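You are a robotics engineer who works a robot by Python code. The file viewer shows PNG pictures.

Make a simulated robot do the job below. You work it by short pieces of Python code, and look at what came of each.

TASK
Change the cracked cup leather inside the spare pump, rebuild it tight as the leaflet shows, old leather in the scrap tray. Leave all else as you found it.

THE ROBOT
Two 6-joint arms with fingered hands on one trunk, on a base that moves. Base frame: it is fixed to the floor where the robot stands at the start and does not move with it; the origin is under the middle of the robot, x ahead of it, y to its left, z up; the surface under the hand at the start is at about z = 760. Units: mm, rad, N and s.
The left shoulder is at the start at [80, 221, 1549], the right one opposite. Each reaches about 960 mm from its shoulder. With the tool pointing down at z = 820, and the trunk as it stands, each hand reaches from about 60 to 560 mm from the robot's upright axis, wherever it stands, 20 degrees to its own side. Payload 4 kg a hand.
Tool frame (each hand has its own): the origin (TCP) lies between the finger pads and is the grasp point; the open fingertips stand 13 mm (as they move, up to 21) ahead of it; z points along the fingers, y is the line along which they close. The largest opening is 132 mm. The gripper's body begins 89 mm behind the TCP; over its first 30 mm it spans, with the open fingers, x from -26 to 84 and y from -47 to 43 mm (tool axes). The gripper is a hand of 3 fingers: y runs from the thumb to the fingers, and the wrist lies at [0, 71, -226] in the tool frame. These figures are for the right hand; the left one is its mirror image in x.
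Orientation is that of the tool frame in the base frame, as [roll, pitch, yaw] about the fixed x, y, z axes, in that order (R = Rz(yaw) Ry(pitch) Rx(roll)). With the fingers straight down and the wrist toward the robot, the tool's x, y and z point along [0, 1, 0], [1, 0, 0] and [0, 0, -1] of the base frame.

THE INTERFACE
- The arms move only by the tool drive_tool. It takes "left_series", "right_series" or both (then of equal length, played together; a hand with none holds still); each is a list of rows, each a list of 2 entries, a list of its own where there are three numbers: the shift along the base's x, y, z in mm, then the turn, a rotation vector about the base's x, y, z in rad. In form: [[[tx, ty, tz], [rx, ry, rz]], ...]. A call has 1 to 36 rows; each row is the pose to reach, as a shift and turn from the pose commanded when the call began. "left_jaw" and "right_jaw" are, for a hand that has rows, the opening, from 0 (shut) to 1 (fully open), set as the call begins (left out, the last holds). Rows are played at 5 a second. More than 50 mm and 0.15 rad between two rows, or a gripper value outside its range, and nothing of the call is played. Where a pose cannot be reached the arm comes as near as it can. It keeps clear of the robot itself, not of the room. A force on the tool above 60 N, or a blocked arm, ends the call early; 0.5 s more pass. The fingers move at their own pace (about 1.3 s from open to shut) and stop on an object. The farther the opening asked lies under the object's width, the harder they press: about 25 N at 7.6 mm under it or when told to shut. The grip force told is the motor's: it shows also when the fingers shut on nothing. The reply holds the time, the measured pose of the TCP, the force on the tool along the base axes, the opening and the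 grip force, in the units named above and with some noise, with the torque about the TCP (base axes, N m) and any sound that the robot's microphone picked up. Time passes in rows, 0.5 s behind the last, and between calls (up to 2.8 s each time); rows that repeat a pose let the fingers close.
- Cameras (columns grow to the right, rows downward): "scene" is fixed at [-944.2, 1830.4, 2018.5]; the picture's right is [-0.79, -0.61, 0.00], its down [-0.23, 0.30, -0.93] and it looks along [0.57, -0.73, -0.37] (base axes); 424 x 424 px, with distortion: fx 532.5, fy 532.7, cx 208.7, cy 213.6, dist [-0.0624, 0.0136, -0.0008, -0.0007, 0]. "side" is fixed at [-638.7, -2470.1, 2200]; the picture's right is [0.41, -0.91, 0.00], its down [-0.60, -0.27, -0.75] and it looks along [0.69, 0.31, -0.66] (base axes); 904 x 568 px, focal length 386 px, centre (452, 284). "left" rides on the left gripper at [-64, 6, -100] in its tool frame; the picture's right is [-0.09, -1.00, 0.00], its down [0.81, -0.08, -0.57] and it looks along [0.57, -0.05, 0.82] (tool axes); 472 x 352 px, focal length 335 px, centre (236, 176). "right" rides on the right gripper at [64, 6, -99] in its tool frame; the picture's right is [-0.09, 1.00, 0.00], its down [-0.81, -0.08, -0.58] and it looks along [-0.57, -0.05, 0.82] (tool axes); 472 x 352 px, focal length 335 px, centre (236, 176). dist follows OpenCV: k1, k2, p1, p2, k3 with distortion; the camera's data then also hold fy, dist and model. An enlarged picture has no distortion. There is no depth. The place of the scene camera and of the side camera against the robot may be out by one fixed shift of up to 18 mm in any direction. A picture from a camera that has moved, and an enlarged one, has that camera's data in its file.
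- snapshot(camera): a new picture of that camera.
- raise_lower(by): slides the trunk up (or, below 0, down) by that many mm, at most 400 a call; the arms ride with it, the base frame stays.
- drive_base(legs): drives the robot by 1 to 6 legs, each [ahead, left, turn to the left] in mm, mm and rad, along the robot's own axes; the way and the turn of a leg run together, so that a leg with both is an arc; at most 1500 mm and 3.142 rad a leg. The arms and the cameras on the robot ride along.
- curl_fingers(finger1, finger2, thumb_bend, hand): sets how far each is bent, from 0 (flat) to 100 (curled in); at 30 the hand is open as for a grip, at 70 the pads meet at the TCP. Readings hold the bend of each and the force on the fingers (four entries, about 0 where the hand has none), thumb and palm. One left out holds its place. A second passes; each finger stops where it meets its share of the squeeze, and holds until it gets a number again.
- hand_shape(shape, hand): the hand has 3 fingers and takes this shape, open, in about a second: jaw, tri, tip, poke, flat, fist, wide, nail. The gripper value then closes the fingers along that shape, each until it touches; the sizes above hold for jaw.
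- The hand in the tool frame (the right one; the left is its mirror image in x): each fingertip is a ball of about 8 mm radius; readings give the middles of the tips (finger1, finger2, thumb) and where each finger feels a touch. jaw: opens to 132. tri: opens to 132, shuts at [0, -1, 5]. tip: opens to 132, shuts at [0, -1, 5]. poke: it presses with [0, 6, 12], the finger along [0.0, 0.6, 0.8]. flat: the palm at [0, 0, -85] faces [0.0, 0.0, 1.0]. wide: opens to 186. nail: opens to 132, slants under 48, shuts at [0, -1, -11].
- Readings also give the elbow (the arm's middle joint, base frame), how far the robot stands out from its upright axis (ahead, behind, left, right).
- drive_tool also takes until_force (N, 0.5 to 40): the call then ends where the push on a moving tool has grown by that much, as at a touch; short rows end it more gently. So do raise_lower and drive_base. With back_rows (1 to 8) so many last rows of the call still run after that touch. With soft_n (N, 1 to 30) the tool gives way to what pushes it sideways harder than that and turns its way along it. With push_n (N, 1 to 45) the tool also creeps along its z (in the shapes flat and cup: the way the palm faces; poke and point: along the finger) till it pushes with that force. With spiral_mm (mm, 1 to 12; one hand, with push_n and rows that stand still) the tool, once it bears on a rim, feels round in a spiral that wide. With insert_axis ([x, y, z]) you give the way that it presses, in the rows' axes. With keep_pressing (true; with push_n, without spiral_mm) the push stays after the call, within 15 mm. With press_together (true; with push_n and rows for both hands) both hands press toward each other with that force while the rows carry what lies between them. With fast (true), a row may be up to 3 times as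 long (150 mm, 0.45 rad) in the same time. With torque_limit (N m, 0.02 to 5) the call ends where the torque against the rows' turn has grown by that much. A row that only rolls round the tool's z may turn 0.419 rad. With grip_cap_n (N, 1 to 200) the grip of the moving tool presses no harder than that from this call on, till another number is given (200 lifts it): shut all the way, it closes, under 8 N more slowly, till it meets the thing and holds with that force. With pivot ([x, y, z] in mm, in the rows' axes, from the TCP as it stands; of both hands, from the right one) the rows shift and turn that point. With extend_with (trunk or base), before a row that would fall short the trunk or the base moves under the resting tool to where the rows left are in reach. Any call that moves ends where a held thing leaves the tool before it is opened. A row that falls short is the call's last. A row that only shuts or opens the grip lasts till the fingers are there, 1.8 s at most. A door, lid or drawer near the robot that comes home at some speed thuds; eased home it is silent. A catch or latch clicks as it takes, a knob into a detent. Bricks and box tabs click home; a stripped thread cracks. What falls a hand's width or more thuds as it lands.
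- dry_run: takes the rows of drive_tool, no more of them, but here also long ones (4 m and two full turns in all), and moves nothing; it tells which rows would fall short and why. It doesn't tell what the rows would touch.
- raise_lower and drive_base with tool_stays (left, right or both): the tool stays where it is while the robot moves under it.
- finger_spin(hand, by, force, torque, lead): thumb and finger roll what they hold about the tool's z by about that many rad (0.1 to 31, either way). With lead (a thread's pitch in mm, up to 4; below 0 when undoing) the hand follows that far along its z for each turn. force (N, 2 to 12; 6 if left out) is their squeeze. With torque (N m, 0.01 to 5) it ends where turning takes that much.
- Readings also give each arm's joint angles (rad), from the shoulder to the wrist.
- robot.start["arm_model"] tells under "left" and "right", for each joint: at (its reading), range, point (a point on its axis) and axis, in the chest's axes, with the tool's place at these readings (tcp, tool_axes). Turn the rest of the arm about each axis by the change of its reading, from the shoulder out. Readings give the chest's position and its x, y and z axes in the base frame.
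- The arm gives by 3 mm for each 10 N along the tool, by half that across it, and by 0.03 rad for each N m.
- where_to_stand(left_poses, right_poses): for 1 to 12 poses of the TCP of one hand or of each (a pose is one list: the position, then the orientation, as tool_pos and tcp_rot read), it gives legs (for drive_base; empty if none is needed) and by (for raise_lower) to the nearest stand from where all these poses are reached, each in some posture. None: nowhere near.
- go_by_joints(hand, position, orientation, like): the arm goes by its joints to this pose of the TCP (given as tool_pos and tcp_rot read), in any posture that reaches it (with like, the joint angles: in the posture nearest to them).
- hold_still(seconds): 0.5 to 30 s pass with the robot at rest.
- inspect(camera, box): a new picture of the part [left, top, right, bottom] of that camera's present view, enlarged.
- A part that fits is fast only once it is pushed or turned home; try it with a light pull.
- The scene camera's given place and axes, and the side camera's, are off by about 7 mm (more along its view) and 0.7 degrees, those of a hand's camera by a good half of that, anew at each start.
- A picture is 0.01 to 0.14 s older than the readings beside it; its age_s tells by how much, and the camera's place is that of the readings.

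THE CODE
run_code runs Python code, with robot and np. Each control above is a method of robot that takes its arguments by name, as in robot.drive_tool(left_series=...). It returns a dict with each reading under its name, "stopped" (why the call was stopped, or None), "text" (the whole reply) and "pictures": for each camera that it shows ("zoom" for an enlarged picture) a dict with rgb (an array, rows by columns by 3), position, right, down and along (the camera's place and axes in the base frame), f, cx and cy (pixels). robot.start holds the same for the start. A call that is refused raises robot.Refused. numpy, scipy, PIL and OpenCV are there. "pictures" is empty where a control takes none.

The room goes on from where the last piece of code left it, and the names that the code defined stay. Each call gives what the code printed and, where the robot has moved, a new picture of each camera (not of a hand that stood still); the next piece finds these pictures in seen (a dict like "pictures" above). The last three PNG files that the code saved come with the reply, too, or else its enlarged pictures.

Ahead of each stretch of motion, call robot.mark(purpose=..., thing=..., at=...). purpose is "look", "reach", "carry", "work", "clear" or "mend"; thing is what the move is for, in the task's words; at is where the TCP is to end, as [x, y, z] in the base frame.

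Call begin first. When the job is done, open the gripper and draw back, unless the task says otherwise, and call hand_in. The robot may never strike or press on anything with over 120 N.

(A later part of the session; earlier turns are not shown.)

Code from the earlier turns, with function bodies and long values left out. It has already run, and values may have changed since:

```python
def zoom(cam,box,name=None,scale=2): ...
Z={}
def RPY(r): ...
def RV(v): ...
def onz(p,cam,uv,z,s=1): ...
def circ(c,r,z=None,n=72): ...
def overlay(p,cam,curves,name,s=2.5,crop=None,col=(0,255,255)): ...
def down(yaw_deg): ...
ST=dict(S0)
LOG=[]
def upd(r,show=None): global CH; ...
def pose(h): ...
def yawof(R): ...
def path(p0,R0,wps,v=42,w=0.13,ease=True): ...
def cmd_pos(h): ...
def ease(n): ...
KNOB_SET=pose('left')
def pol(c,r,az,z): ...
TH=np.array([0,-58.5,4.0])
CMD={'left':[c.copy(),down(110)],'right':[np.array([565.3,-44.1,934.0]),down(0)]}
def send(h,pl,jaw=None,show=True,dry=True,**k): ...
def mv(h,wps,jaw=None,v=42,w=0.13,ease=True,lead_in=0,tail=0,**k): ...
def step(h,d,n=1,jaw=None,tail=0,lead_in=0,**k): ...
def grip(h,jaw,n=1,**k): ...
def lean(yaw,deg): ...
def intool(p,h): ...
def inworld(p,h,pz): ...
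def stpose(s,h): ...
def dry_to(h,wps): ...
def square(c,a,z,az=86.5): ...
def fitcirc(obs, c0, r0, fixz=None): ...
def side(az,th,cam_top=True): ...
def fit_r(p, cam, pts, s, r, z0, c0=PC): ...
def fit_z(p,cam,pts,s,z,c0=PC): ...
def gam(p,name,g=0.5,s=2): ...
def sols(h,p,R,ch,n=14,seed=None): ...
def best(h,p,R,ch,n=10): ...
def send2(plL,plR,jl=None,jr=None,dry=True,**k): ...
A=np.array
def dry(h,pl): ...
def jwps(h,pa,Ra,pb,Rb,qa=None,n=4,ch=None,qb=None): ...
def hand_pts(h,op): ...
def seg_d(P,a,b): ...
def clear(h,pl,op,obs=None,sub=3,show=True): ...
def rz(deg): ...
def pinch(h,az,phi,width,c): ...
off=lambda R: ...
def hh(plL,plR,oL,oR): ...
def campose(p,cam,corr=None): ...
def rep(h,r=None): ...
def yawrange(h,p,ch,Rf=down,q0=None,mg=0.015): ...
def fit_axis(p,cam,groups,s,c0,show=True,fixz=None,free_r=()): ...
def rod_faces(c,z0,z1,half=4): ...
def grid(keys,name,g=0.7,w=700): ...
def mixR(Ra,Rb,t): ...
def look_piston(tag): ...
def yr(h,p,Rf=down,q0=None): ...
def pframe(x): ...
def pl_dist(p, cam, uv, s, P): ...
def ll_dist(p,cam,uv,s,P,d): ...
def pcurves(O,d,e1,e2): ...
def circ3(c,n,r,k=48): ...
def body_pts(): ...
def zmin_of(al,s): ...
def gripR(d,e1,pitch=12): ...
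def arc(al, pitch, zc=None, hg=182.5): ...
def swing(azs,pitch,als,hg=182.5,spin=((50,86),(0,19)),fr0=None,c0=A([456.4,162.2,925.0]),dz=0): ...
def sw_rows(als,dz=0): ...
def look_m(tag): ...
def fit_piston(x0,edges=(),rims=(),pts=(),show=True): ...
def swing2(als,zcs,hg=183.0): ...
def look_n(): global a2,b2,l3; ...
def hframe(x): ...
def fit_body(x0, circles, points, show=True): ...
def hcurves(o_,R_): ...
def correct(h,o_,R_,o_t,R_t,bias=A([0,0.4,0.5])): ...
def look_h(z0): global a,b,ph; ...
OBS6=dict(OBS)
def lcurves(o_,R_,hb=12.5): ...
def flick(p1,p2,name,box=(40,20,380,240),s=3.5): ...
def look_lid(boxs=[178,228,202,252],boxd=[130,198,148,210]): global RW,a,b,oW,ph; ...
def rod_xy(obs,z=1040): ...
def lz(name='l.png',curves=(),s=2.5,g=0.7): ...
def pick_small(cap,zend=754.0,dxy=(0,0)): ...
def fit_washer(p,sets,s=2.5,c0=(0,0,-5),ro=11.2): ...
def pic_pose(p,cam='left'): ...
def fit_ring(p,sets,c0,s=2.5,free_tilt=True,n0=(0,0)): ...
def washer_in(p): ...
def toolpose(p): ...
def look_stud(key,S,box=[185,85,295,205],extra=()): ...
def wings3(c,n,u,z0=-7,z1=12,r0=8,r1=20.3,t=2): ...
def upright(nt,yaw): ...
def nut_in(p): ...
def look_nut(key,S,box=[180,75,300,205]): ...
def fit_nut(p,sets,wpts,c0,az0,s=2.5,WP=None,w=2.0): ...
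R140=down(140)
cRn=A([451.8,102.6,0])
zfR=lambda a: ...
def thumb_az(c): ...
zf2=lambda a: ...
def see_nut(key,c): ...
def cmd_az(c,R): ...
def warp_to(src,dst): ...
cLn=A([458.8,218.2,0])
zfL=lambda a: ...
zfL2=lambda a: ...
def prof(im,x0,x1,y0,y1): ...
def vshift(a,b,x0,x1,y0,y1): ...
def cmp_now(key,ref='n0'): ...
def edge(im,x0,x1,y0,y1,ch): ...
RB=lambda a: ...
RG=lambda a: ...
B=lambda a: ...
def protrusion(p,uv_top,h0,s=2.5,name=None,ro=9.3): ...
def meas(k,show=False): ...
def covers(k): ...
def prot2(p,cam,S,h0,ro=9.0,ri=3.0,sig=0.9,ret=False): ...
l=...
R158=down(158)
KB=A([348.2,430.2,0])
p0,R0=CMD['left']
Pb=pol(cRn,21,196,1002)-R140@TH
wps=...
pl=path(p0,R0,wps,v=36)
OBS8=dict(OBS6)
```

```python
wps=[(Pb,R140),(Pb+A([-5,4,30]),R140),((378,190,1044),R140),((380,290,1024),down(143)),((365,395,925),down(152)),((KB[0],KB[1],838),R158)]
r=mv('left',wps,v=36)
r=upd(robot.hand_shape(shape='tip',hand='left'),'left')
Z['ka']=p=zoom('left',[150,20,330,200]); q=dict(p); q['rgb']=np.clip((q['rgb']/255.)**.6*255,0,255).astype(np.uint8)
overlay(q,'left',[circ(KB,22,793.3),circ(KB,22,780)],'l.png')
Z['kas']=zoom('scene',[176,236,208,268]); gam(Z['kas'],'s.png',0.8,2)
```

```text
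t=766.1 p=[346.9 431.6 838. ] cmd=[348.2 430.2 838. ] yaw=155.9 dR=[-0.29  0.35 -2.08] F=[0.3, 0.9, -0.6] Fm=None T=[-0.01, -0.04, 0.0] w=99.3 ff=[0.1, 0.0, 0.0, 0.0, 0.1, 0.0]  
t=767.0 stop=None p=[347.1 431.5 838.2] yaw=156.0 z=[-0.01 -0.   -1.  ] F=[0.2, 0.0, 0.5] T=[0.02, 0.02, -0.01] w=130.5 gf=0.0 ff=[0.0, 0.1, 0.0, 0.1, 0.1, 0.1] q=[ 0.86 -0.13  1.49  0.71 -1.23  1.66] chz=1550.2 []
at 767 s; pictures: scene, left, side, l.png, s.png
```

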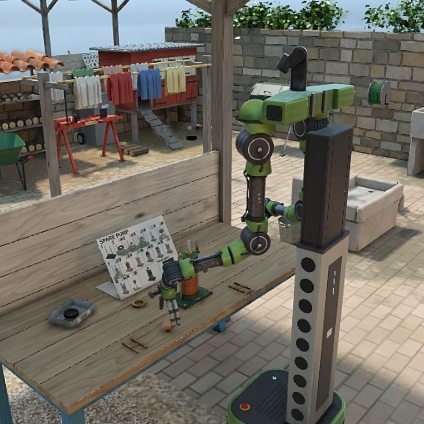

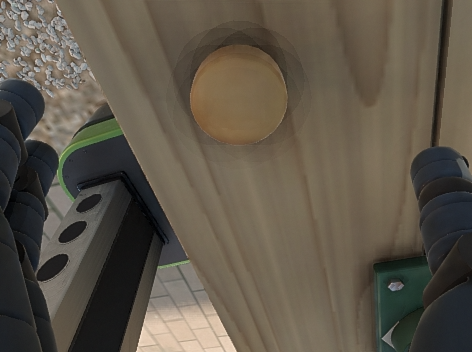

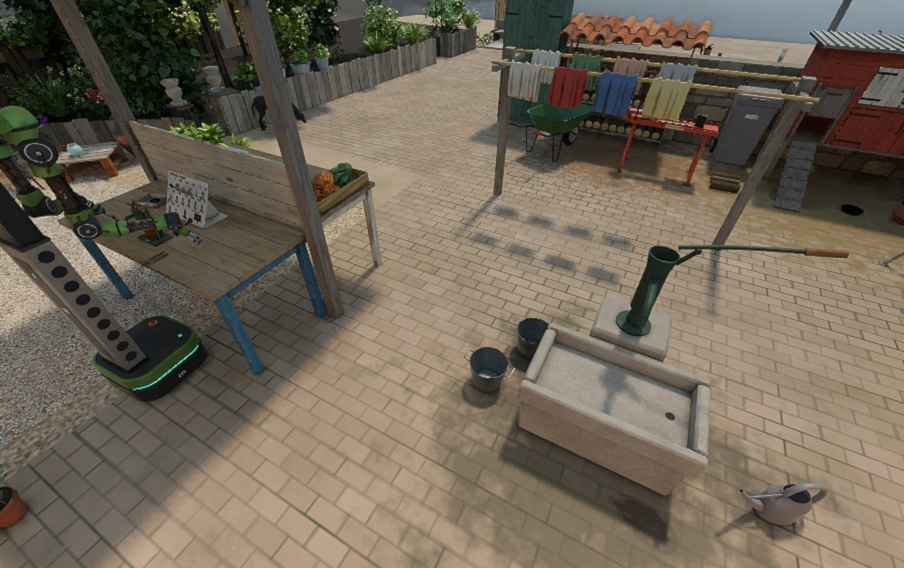

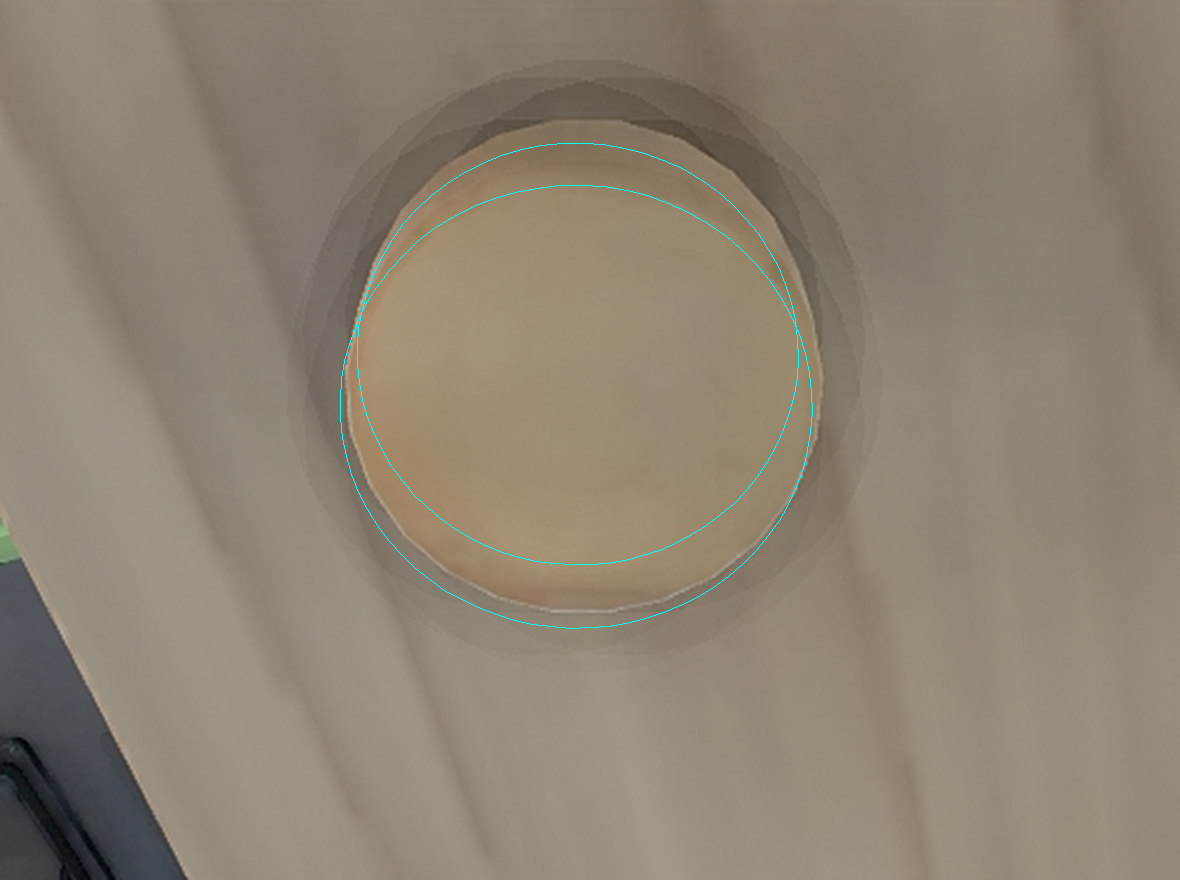

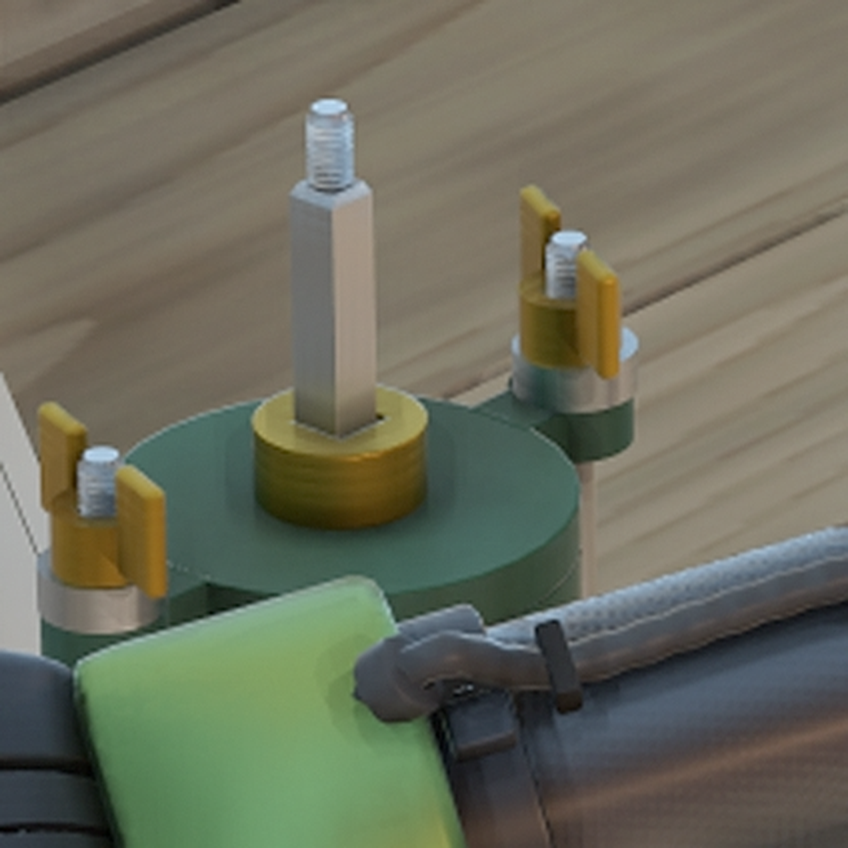

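```python
ck,_=fit_ring(p,{(22,0):[(346,375),(352,435),(370,485),(405,533),(445,570),(495,596),(552,610),(615,610),(668,598),(715,575),(760,540),(795,495),(818,437),(823,378)],(22,13.3):[(555,120),(620,120),(685,138),(735,172),(775,218),(495,137),(445,170),(400,215)]},A([349.6,431.8,793.3]),free_tilt=False)
Pt,Rt=toolpose(p); d=Rt.T@(ck-Pt); print(Pt,d)
CMD['left']=[cmd_pos('left'),RV(np.radians([-0.42,0,0]))@pose('left')[1]]
R157=down(157); kw=ck.copy(); t=CMD['left'][0]+(ck-Pt); t-=R157@A([0.5,-0.3,0]); print(t)
r=mv('left',[((t[0],t[1],812),R157),((t[0],t[1],791),R157)],jaw=56,v=16,tail=1)
Z['kb']=p=zoom('left',[150,90,330,240]); q=dict(p); q['rgb']=np.clip((q['rgb']/255.)**.6*255,0,255).astype(np.uint8)
Pt,Rt=toolpose(p); cc=Pt+Rt@A([0.5,-0.3,0]); print(Pt)
overlay(q,'left',[circ(cc,22,ck[2]),circ(cc,22,ck[2]-13.3)],'l.png')
```

```text
rms 0.97 c [349.79 432.22 794.16] n [0. 0. 1.] tilt 0.0
[348.46 429.45 836.77] [-3.2  -0.34 42.6 ]
[349.46 433.6  795.35]
t=768.8 p=[348.1 434.9 790.6] cmd=[349.46 433.6  791.  ] yaw=157.0 dR=[ 0.29  0.1  -0.04] F=[0.2, -0.3, 0.3] Fm=None T=[-0.03, 0.0, -0.04] w=54.4 ff=[0.0, 0.0, 0.1, 0.0, 0.0, 0.0]  
[348.7  433.51 789.07]
at 769 s; pictures: scene, left, side, l.png
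```

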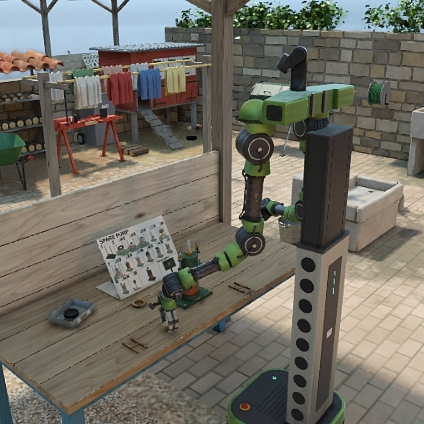

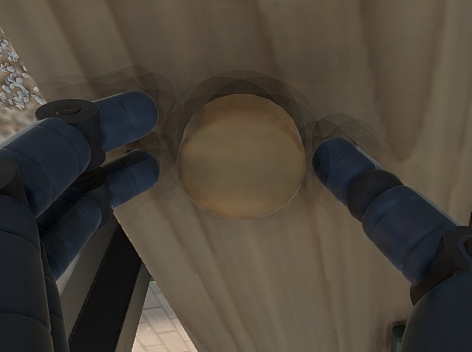

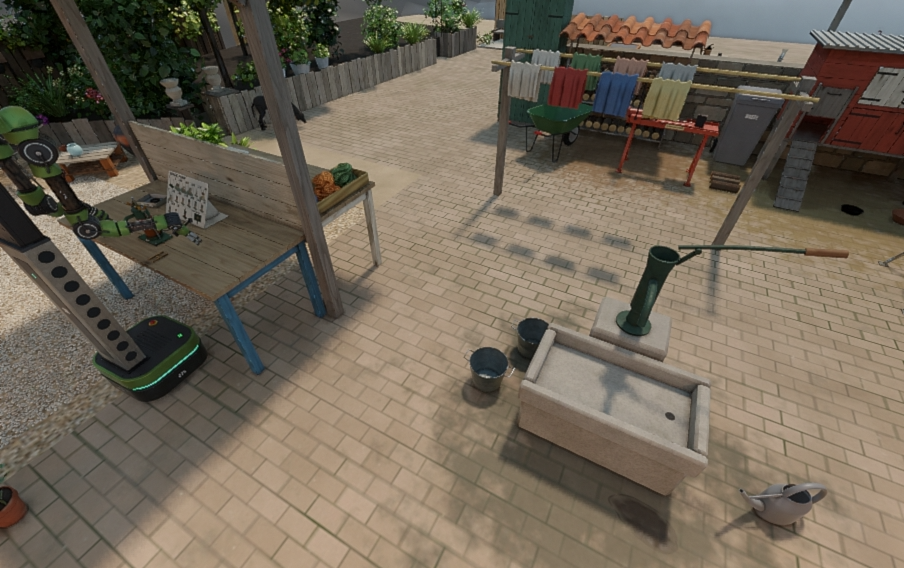

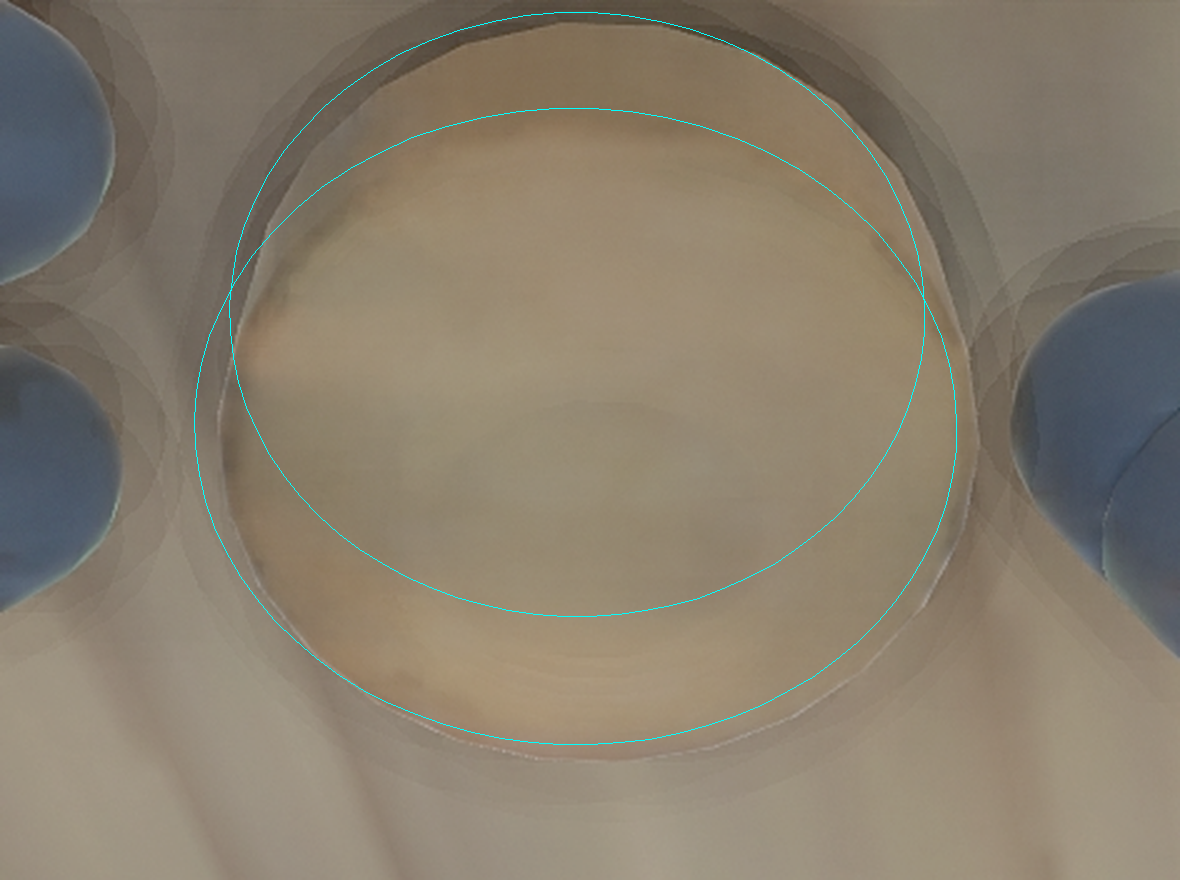

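```python
r=step('left',(1.0,-1.5,0),n=1,jaw=30,tail=3,grip_cap_n=20); rep('left')
assert 34<ST['left_grip_width']<41 and ST['left_finger forces'][4]>6
Z['kc']=zoom('left',[150,90,330,240])
robot.mark(purpose='carry',thing='knob',at=[455,160,1075])
R159=down(159); tgt=A([455.4,160.6,1092.])
p0=CMD['left'][0]
wps=[((p0[0]+2,p0[1]-2,830),R157),((400,385,960),R157),((445,270,1085),R158),((454,185,1104),R159),(tgt,R159)]
pl=path(*CMD['left'],wps,v=38); print(len(pl),dry('left',pl))
for a,b in pl: print(a)
gam(Z['kc'],'l.png',0.6,2)
```

```text
t=769.8 p=[350.6 432.6 789.8] cmd=[350.46 432.1  791.  ] yaw=157.0 dR=[ 0.29  0.1  -0.04] F=[-0.2, -0.2, 0.2] Fm=[0.26, -0.25, 0.24] T=[0.01, -0.03, 0.05] w=37.3 ff=[8.5, 9.2, 0.0, 0.0, 17.8, 0.0]  
{'bend': [59.0, 59.0, 59.0], 'finger forces': [8.5, 9.2, 0.0, 0.0, 17.8, 0.0], 'fingertips': [[-11.7, 25.8, 4.2], [12.0, 26.9, 4.8], [0.5, -25.2, 3.0]], 'touch': [[-8.9, 21.1, 4.6], [7.8, 22.3, 5.6], [1.9, -19.2, 3.9]], 'gripper_force': 20.3}
15 ok
[350.6  431.95 800.24]
[352.28 430.27 827.86]
[359.26 424.51 863.58]
[371.88 414.15 896.7 ]
[386.33 400.91 928.04]
[399.61 385.56 958.92]
[410.52 367.93 989.51]
[ 420.71  347.61 1018.65]
[ 430.23  324.37 1045.76]
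[ 438.83  297.45 1069.51]
[ 445.74  265.61 1086.68]
[ 450.15  230.56 1097.52]
[ 453.33  194.29 1103.65]
[ 455.03  168.2  1097.25]
[ 455.4  160.6 1092. ]
at 770 s; pictures: scene, left, side, l.png
```

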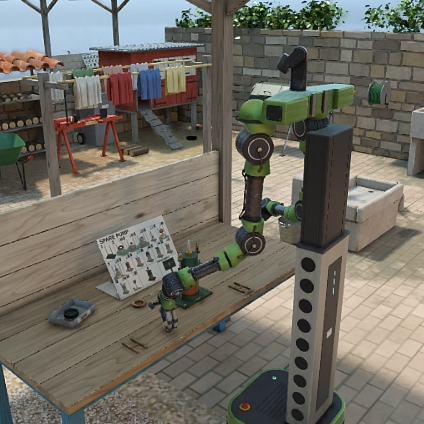

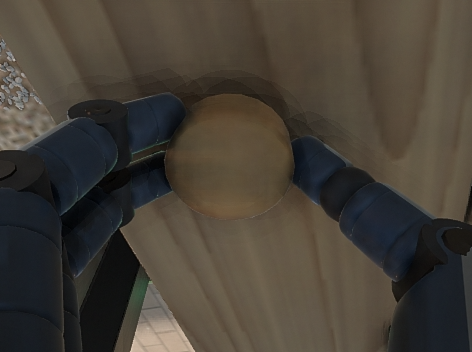

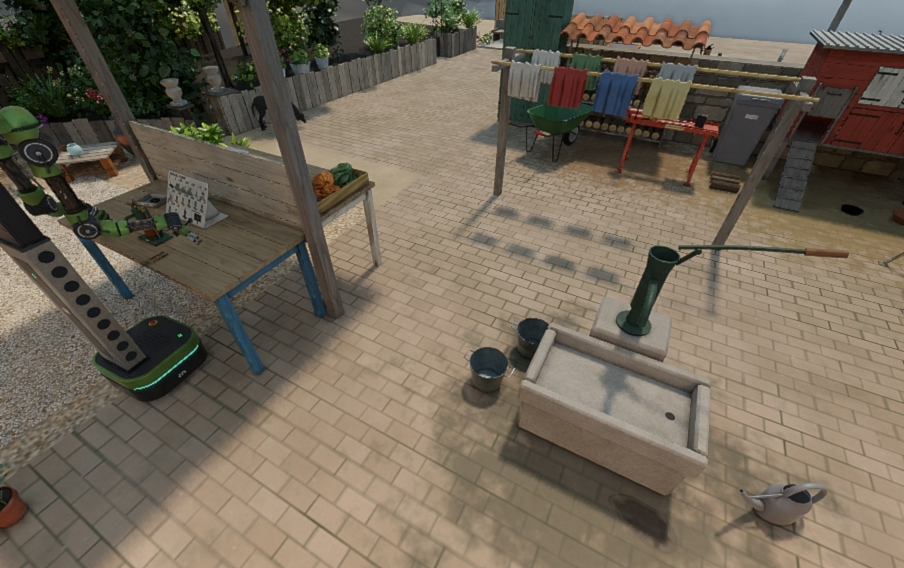

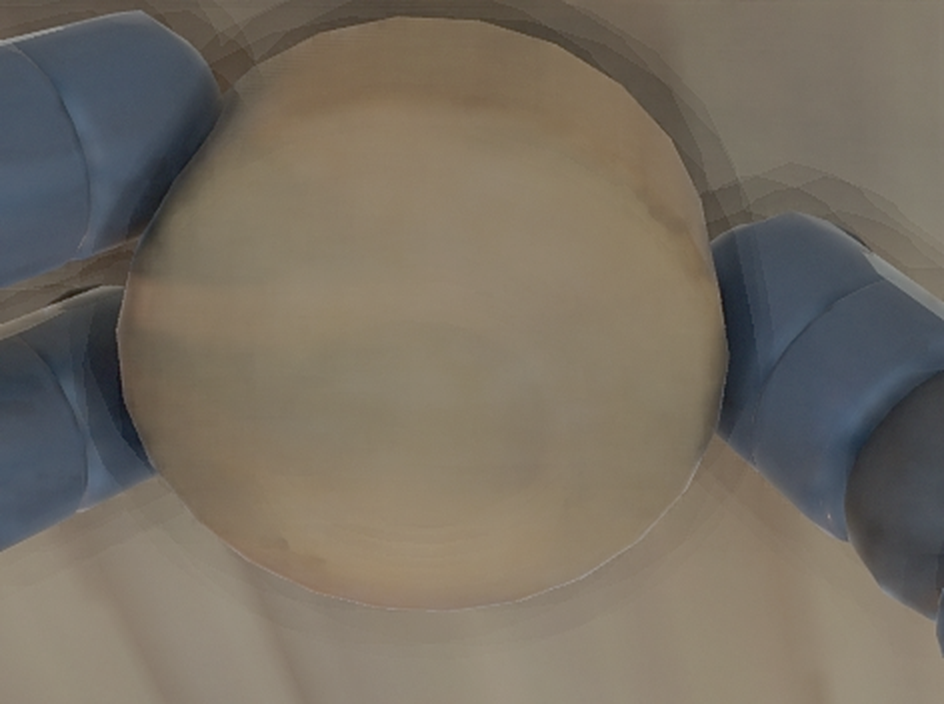

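```python
tgt=A([457.3,160.0,1089.5])
wps=[((p0[0]+2,p0[1]-2,830),R157),((400,385,960),R157),((446,270,1085),R158),((456,185,1102),R159),(tgt,R159)]
r=mv('left',wps,v=36,tail=2); rep('left')
Z['kds']=zoom('scene',[178,222,202,246]); Z['kdd']=zoom('side',[130,194,148,210]); Z['kd']=zoom('left',[150,60,330,240])
grid(['kds','kdd','kd'],'g.png',w=750)
```

```text
t=773.5 p=[ 459.8  159.5 1090.5] cmd=[ 457.3  160.  1089.5] yaw=159.0 dR=[0.15 0.23 0.02] F=[0.1, -0.8, -0.6] Fm=[-0.07, -0.21, -0.55] T=[-0.01, -0.04, -0.06] w=36.6 ff=[9.5, 9.4, 0.1, 0.0, 18.3, 0.0]  
{'bend': [60.0, 59.0, 59.0], 'finger forces': [9.5, 9.4, 0.1, 0.0, 18.3, 0.0], 'fingertips': [[-12.7, 24.7, 5.1], [12.0, 26.9, 4.8], [0.5, -25.2, 3.0]], 'touch': [[-8.1, 21.4, 4.6], [9.2, 22.1, 4.6], [0.2, -18.9, 4.6]], 'gripper_force': 20.5}
at 774 s; pictures: scene, left, side, g.png
```

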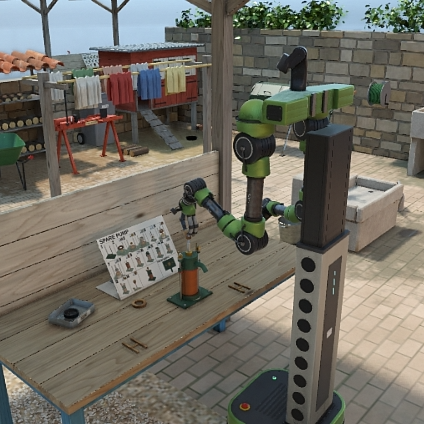

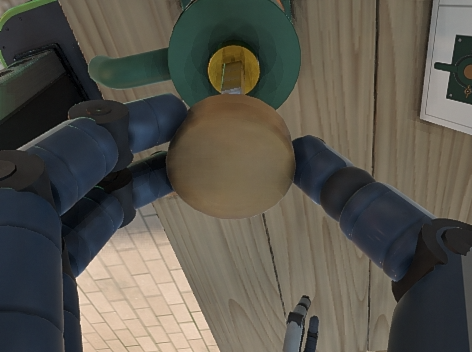

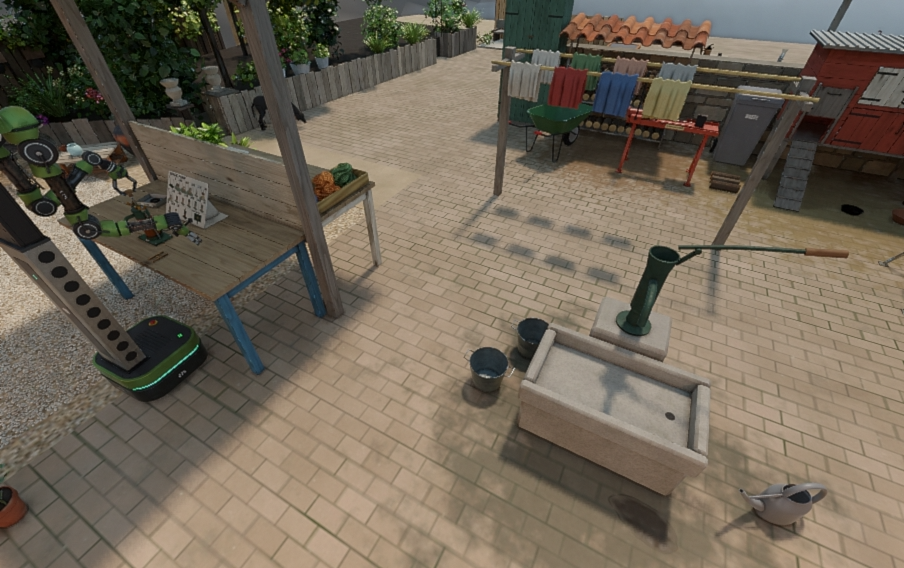

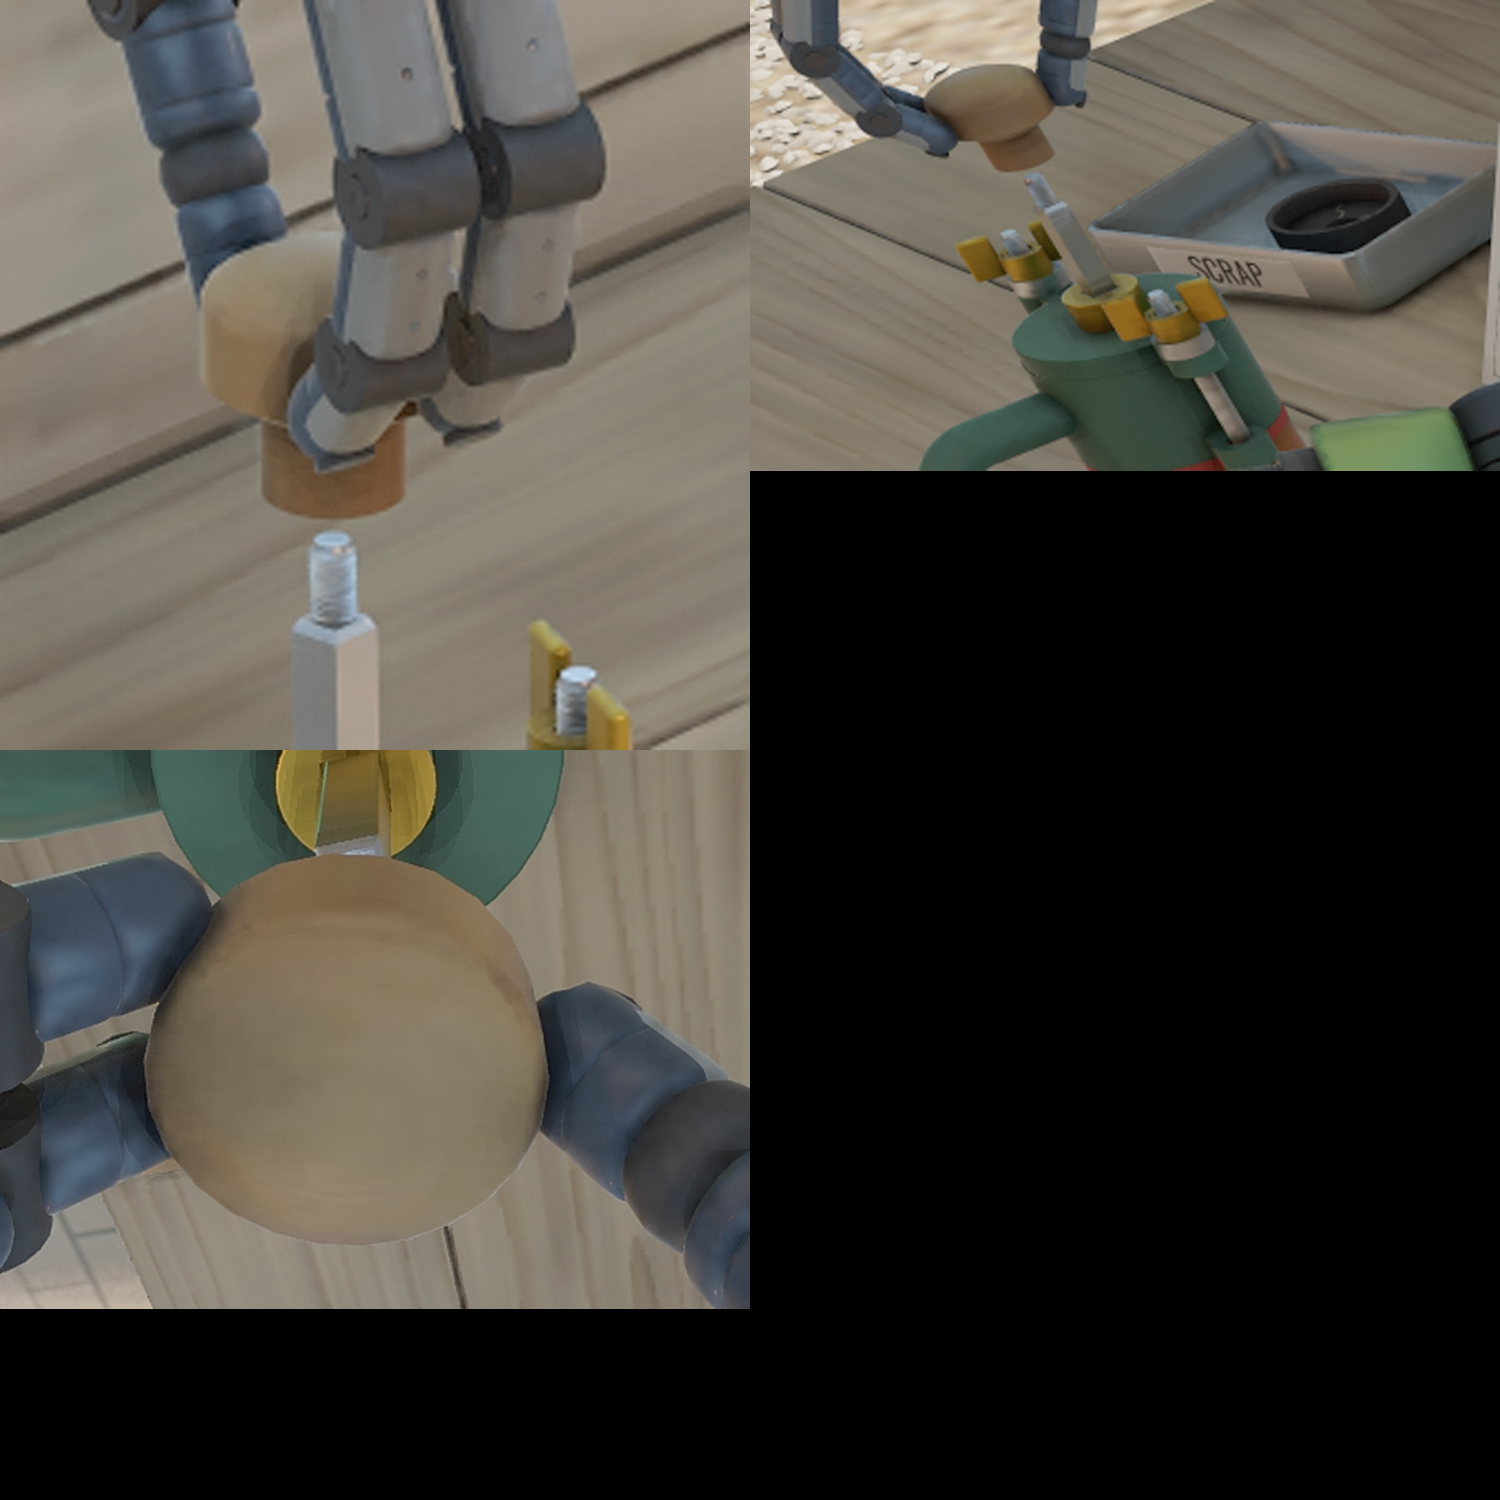

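```python
p=Z['kdd']; print(p['rgb'].shape)
s=750/p['rgb'].shape[1]
tip=onz(p,'side',(1033-750,177),1050.5,s); print(tip)
q=dict(p); q['rgb']=np.clip((q['rgb']/255.)**.7*255,0,255).astype(np.uint8)
overlay(q,'side',[circ(tip,11.3,1059.5),circ(tip,11.3,1072),circ(tip,22,1080.2),circ(tip,22,1093.5),circ(tip,3,1050.5),circ(tip,4,1037)],'a.png',s=4,crop=(800,250,1800,1250))
p=Z['kds']; tip2=onz(p,'scene',(333,539),1050.5,750/424); q=dict(p); q['rgb']=np.clip((q['rgb']/255.)**.7*255,0,255).astype(np.uint8)
overlay(q,'scene',[circ(tip2,11.3,1059.5),circ(tip2,22,1080.2),circ(tip2,22,1093.5),circ(tip2,3,1050.5)],'b.png',s=2.2)
```

```text
(568, 904, 3)
[ 454.93  158.06 1050.5 ]
at 774 s; pictures: a.png, b.png
```

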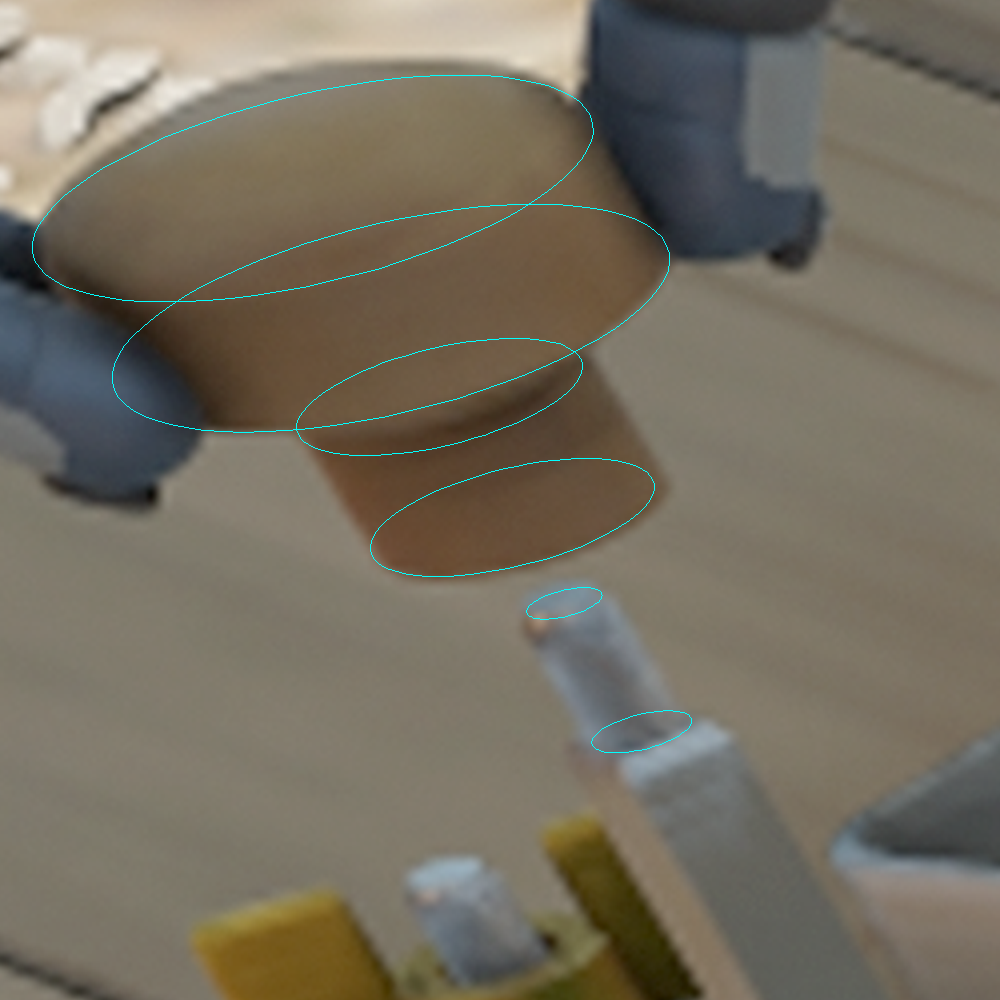

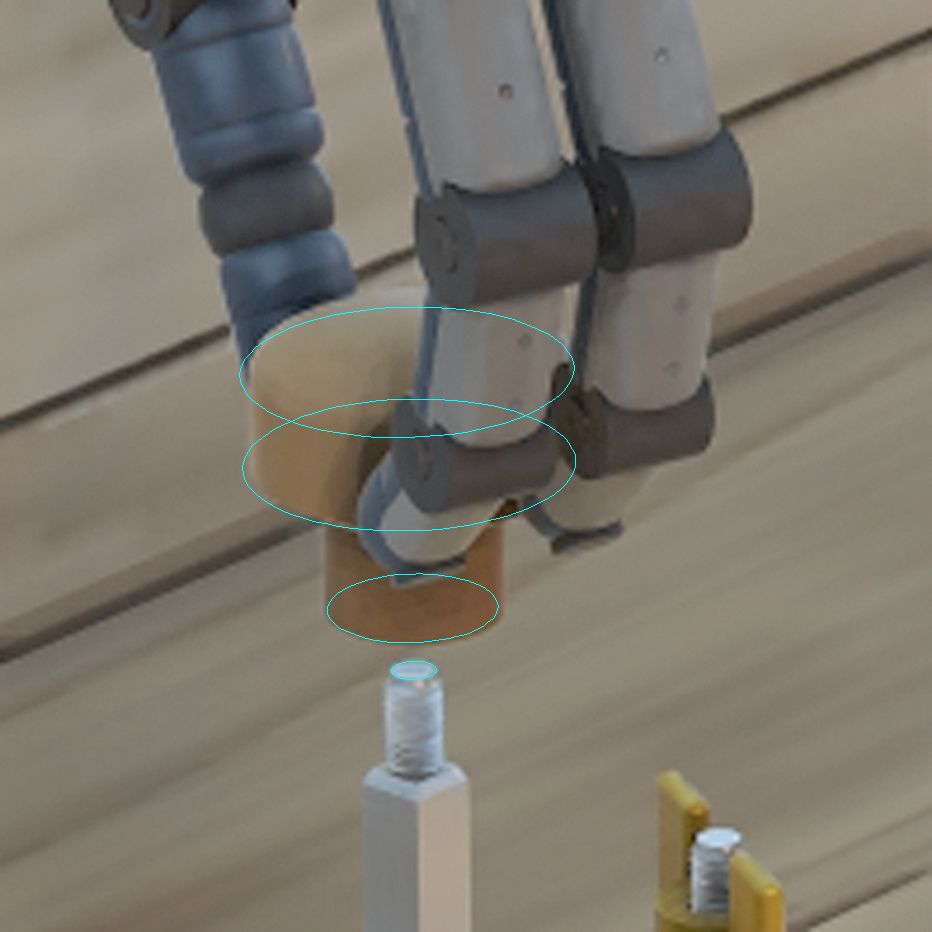

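```python
print(toolpose(Z['kd'])[0])
p0,R0=CMD['left']; p1=p0+A([0.3,0,0])
zs=[1087,1084,1081,1078,1075,1072,1070,1068.5]
r=send('left',[(A([p1[0],p1[1],z]),R0) for z in zs],until_force=4.0); rep('left')
Z['kes']=zoom('scene',[178,222,202,246]); Z['ked']=zoom('side',[132,196,144,208])
grid(['kes','ked'],'g.png',w=750)
```

```text
[ 459.41  158.97 1089.15]
t=775.7 p=[ 459.8  160.7 1072.2] cmd=[ 457.5   160.04 1072.63] yaw=159.0 dR=[ 0.06  0.32 -0.04] F=[0.1, 0.5, 0.2] Fm=None T=[0.0, 0.05, 0.01] w=36.7 ff=[10.1, 9.9, 0.0, 0.0, 18.7, 0.0] STOP stopped in row 8 (left hand): the force on the tool changed by as much 
{'bend': [60.0, 59.0, 59.0], 'finger forces': [10.1, 9.9, 0.0, 0.0, 18.7, 0.0], 'fingertips': [[-12.7, 24.7, 5.1], [12.4, 25.9, 5.0], [0.5, -25.2, 3.0]], 'touch': [[-8.9, 22.0, 5.4], [9.2, 20.8, 4.9], [0.0, -20.4, 4.5]], 'gripper_force': 20.2}
at 776 s; pictures: scene, left, side, g.png
```

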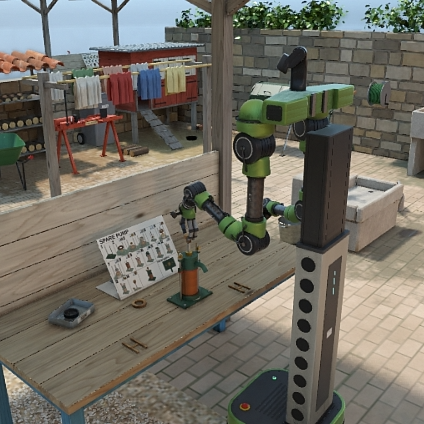

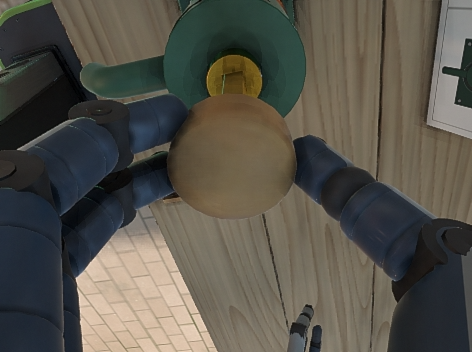

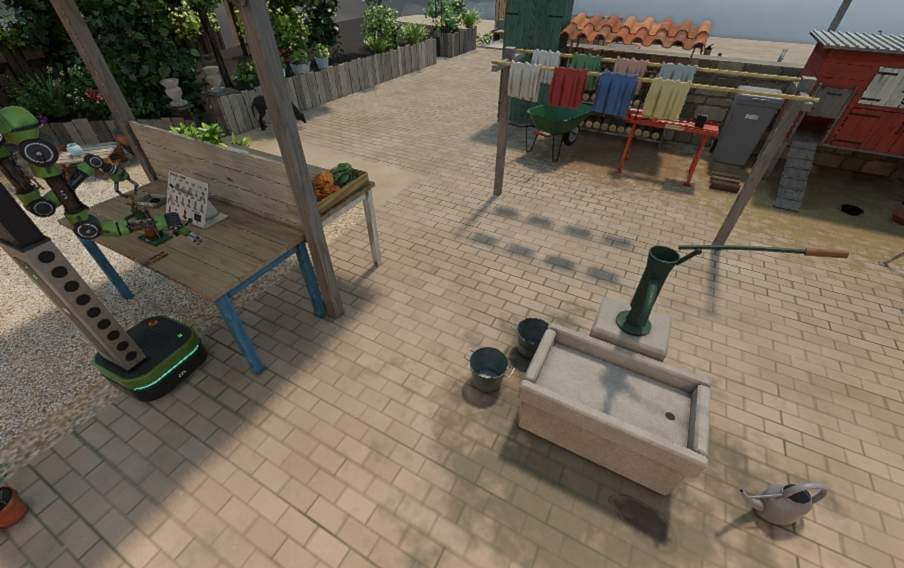

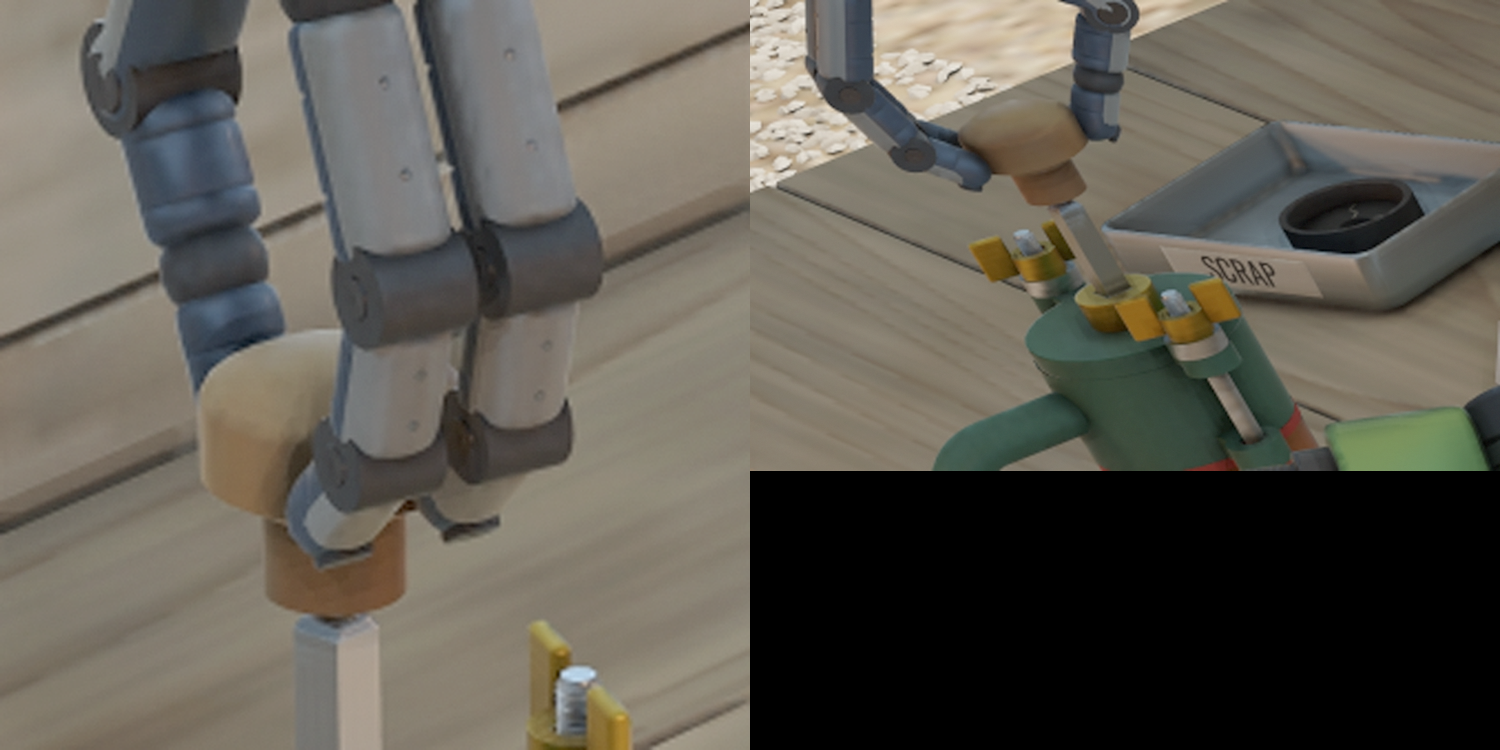

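```python
robot.mark(purpose='work',thing='knob',at=[455,159,1072])
KAX=A([0.4,2.0,0]); 
def knob_stroke(y0,y1,ax,z0,z1,n=6):
    out=[]
    for e in ease(n):
        Rk=down(y0+(y1-y0)*e); c=A([ax[0],ax[1],z0+(z1-z0)*e]); out.append((c-Rk@KAX,Rk))
    return out
p0,R0=CMD['left']; ax=p0+R0@KAX; print(ax)
pl=knob_stroke(159,90,ax+A([0.4,0,0]),p0[2]-0.8,p0[2]-1.4)
try: r=send('left',pl,torque_limit=0.2)
except robot.Refused as e:
    print('refused',e); pl=knob_stroke(159,90,ax+A([0.4,0,0]),p0[2]-0.8,p0[2]-1.4,n=13); r=send('left',pl,torque_limit=0.2)
rep('left'); print(r.get('heard'))
Z['kfs']=zoom('scene',[178,222,202,246]); Z['kf']=zoom('left',[150,80,330,240])
grid(['kfs','kf'],'g.png',w=750)
```

```text
[ 455.49  160.38 1072.63]
t=777.3 p=[ 457.2  158.8 1072.2] cmd=[ 456.29  158.38 1071.23] yaw=90.4 dR=[ 0.26 -0.23  0.38] F=[0.4, 0.2, 2.0] Fm=None T=[0.07, -0.01, 0.05] w=36.6 ff=[10.2, 10.3, 0.0, 0.0, 18.4, 0.0]  
{'bend': [60.0, 59.0, 59.0], 'finger forces': [10.2, 10.3, 0.0, 0.0, 18.4, 0.0], 'fingertips': [[-12.2, 24.9, 4.6], [12.4, 25.9, 5.0], [0.5, -25.2, 3.0]], 'touch': [[-9.2, 20.8, 5.1], [9.8, 21.9, 5.3], [1.2, -20.2, 3.3]], 'gripper_force': 20.0}
None
at 777 s; pictures: scene, left, side, g.png
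```

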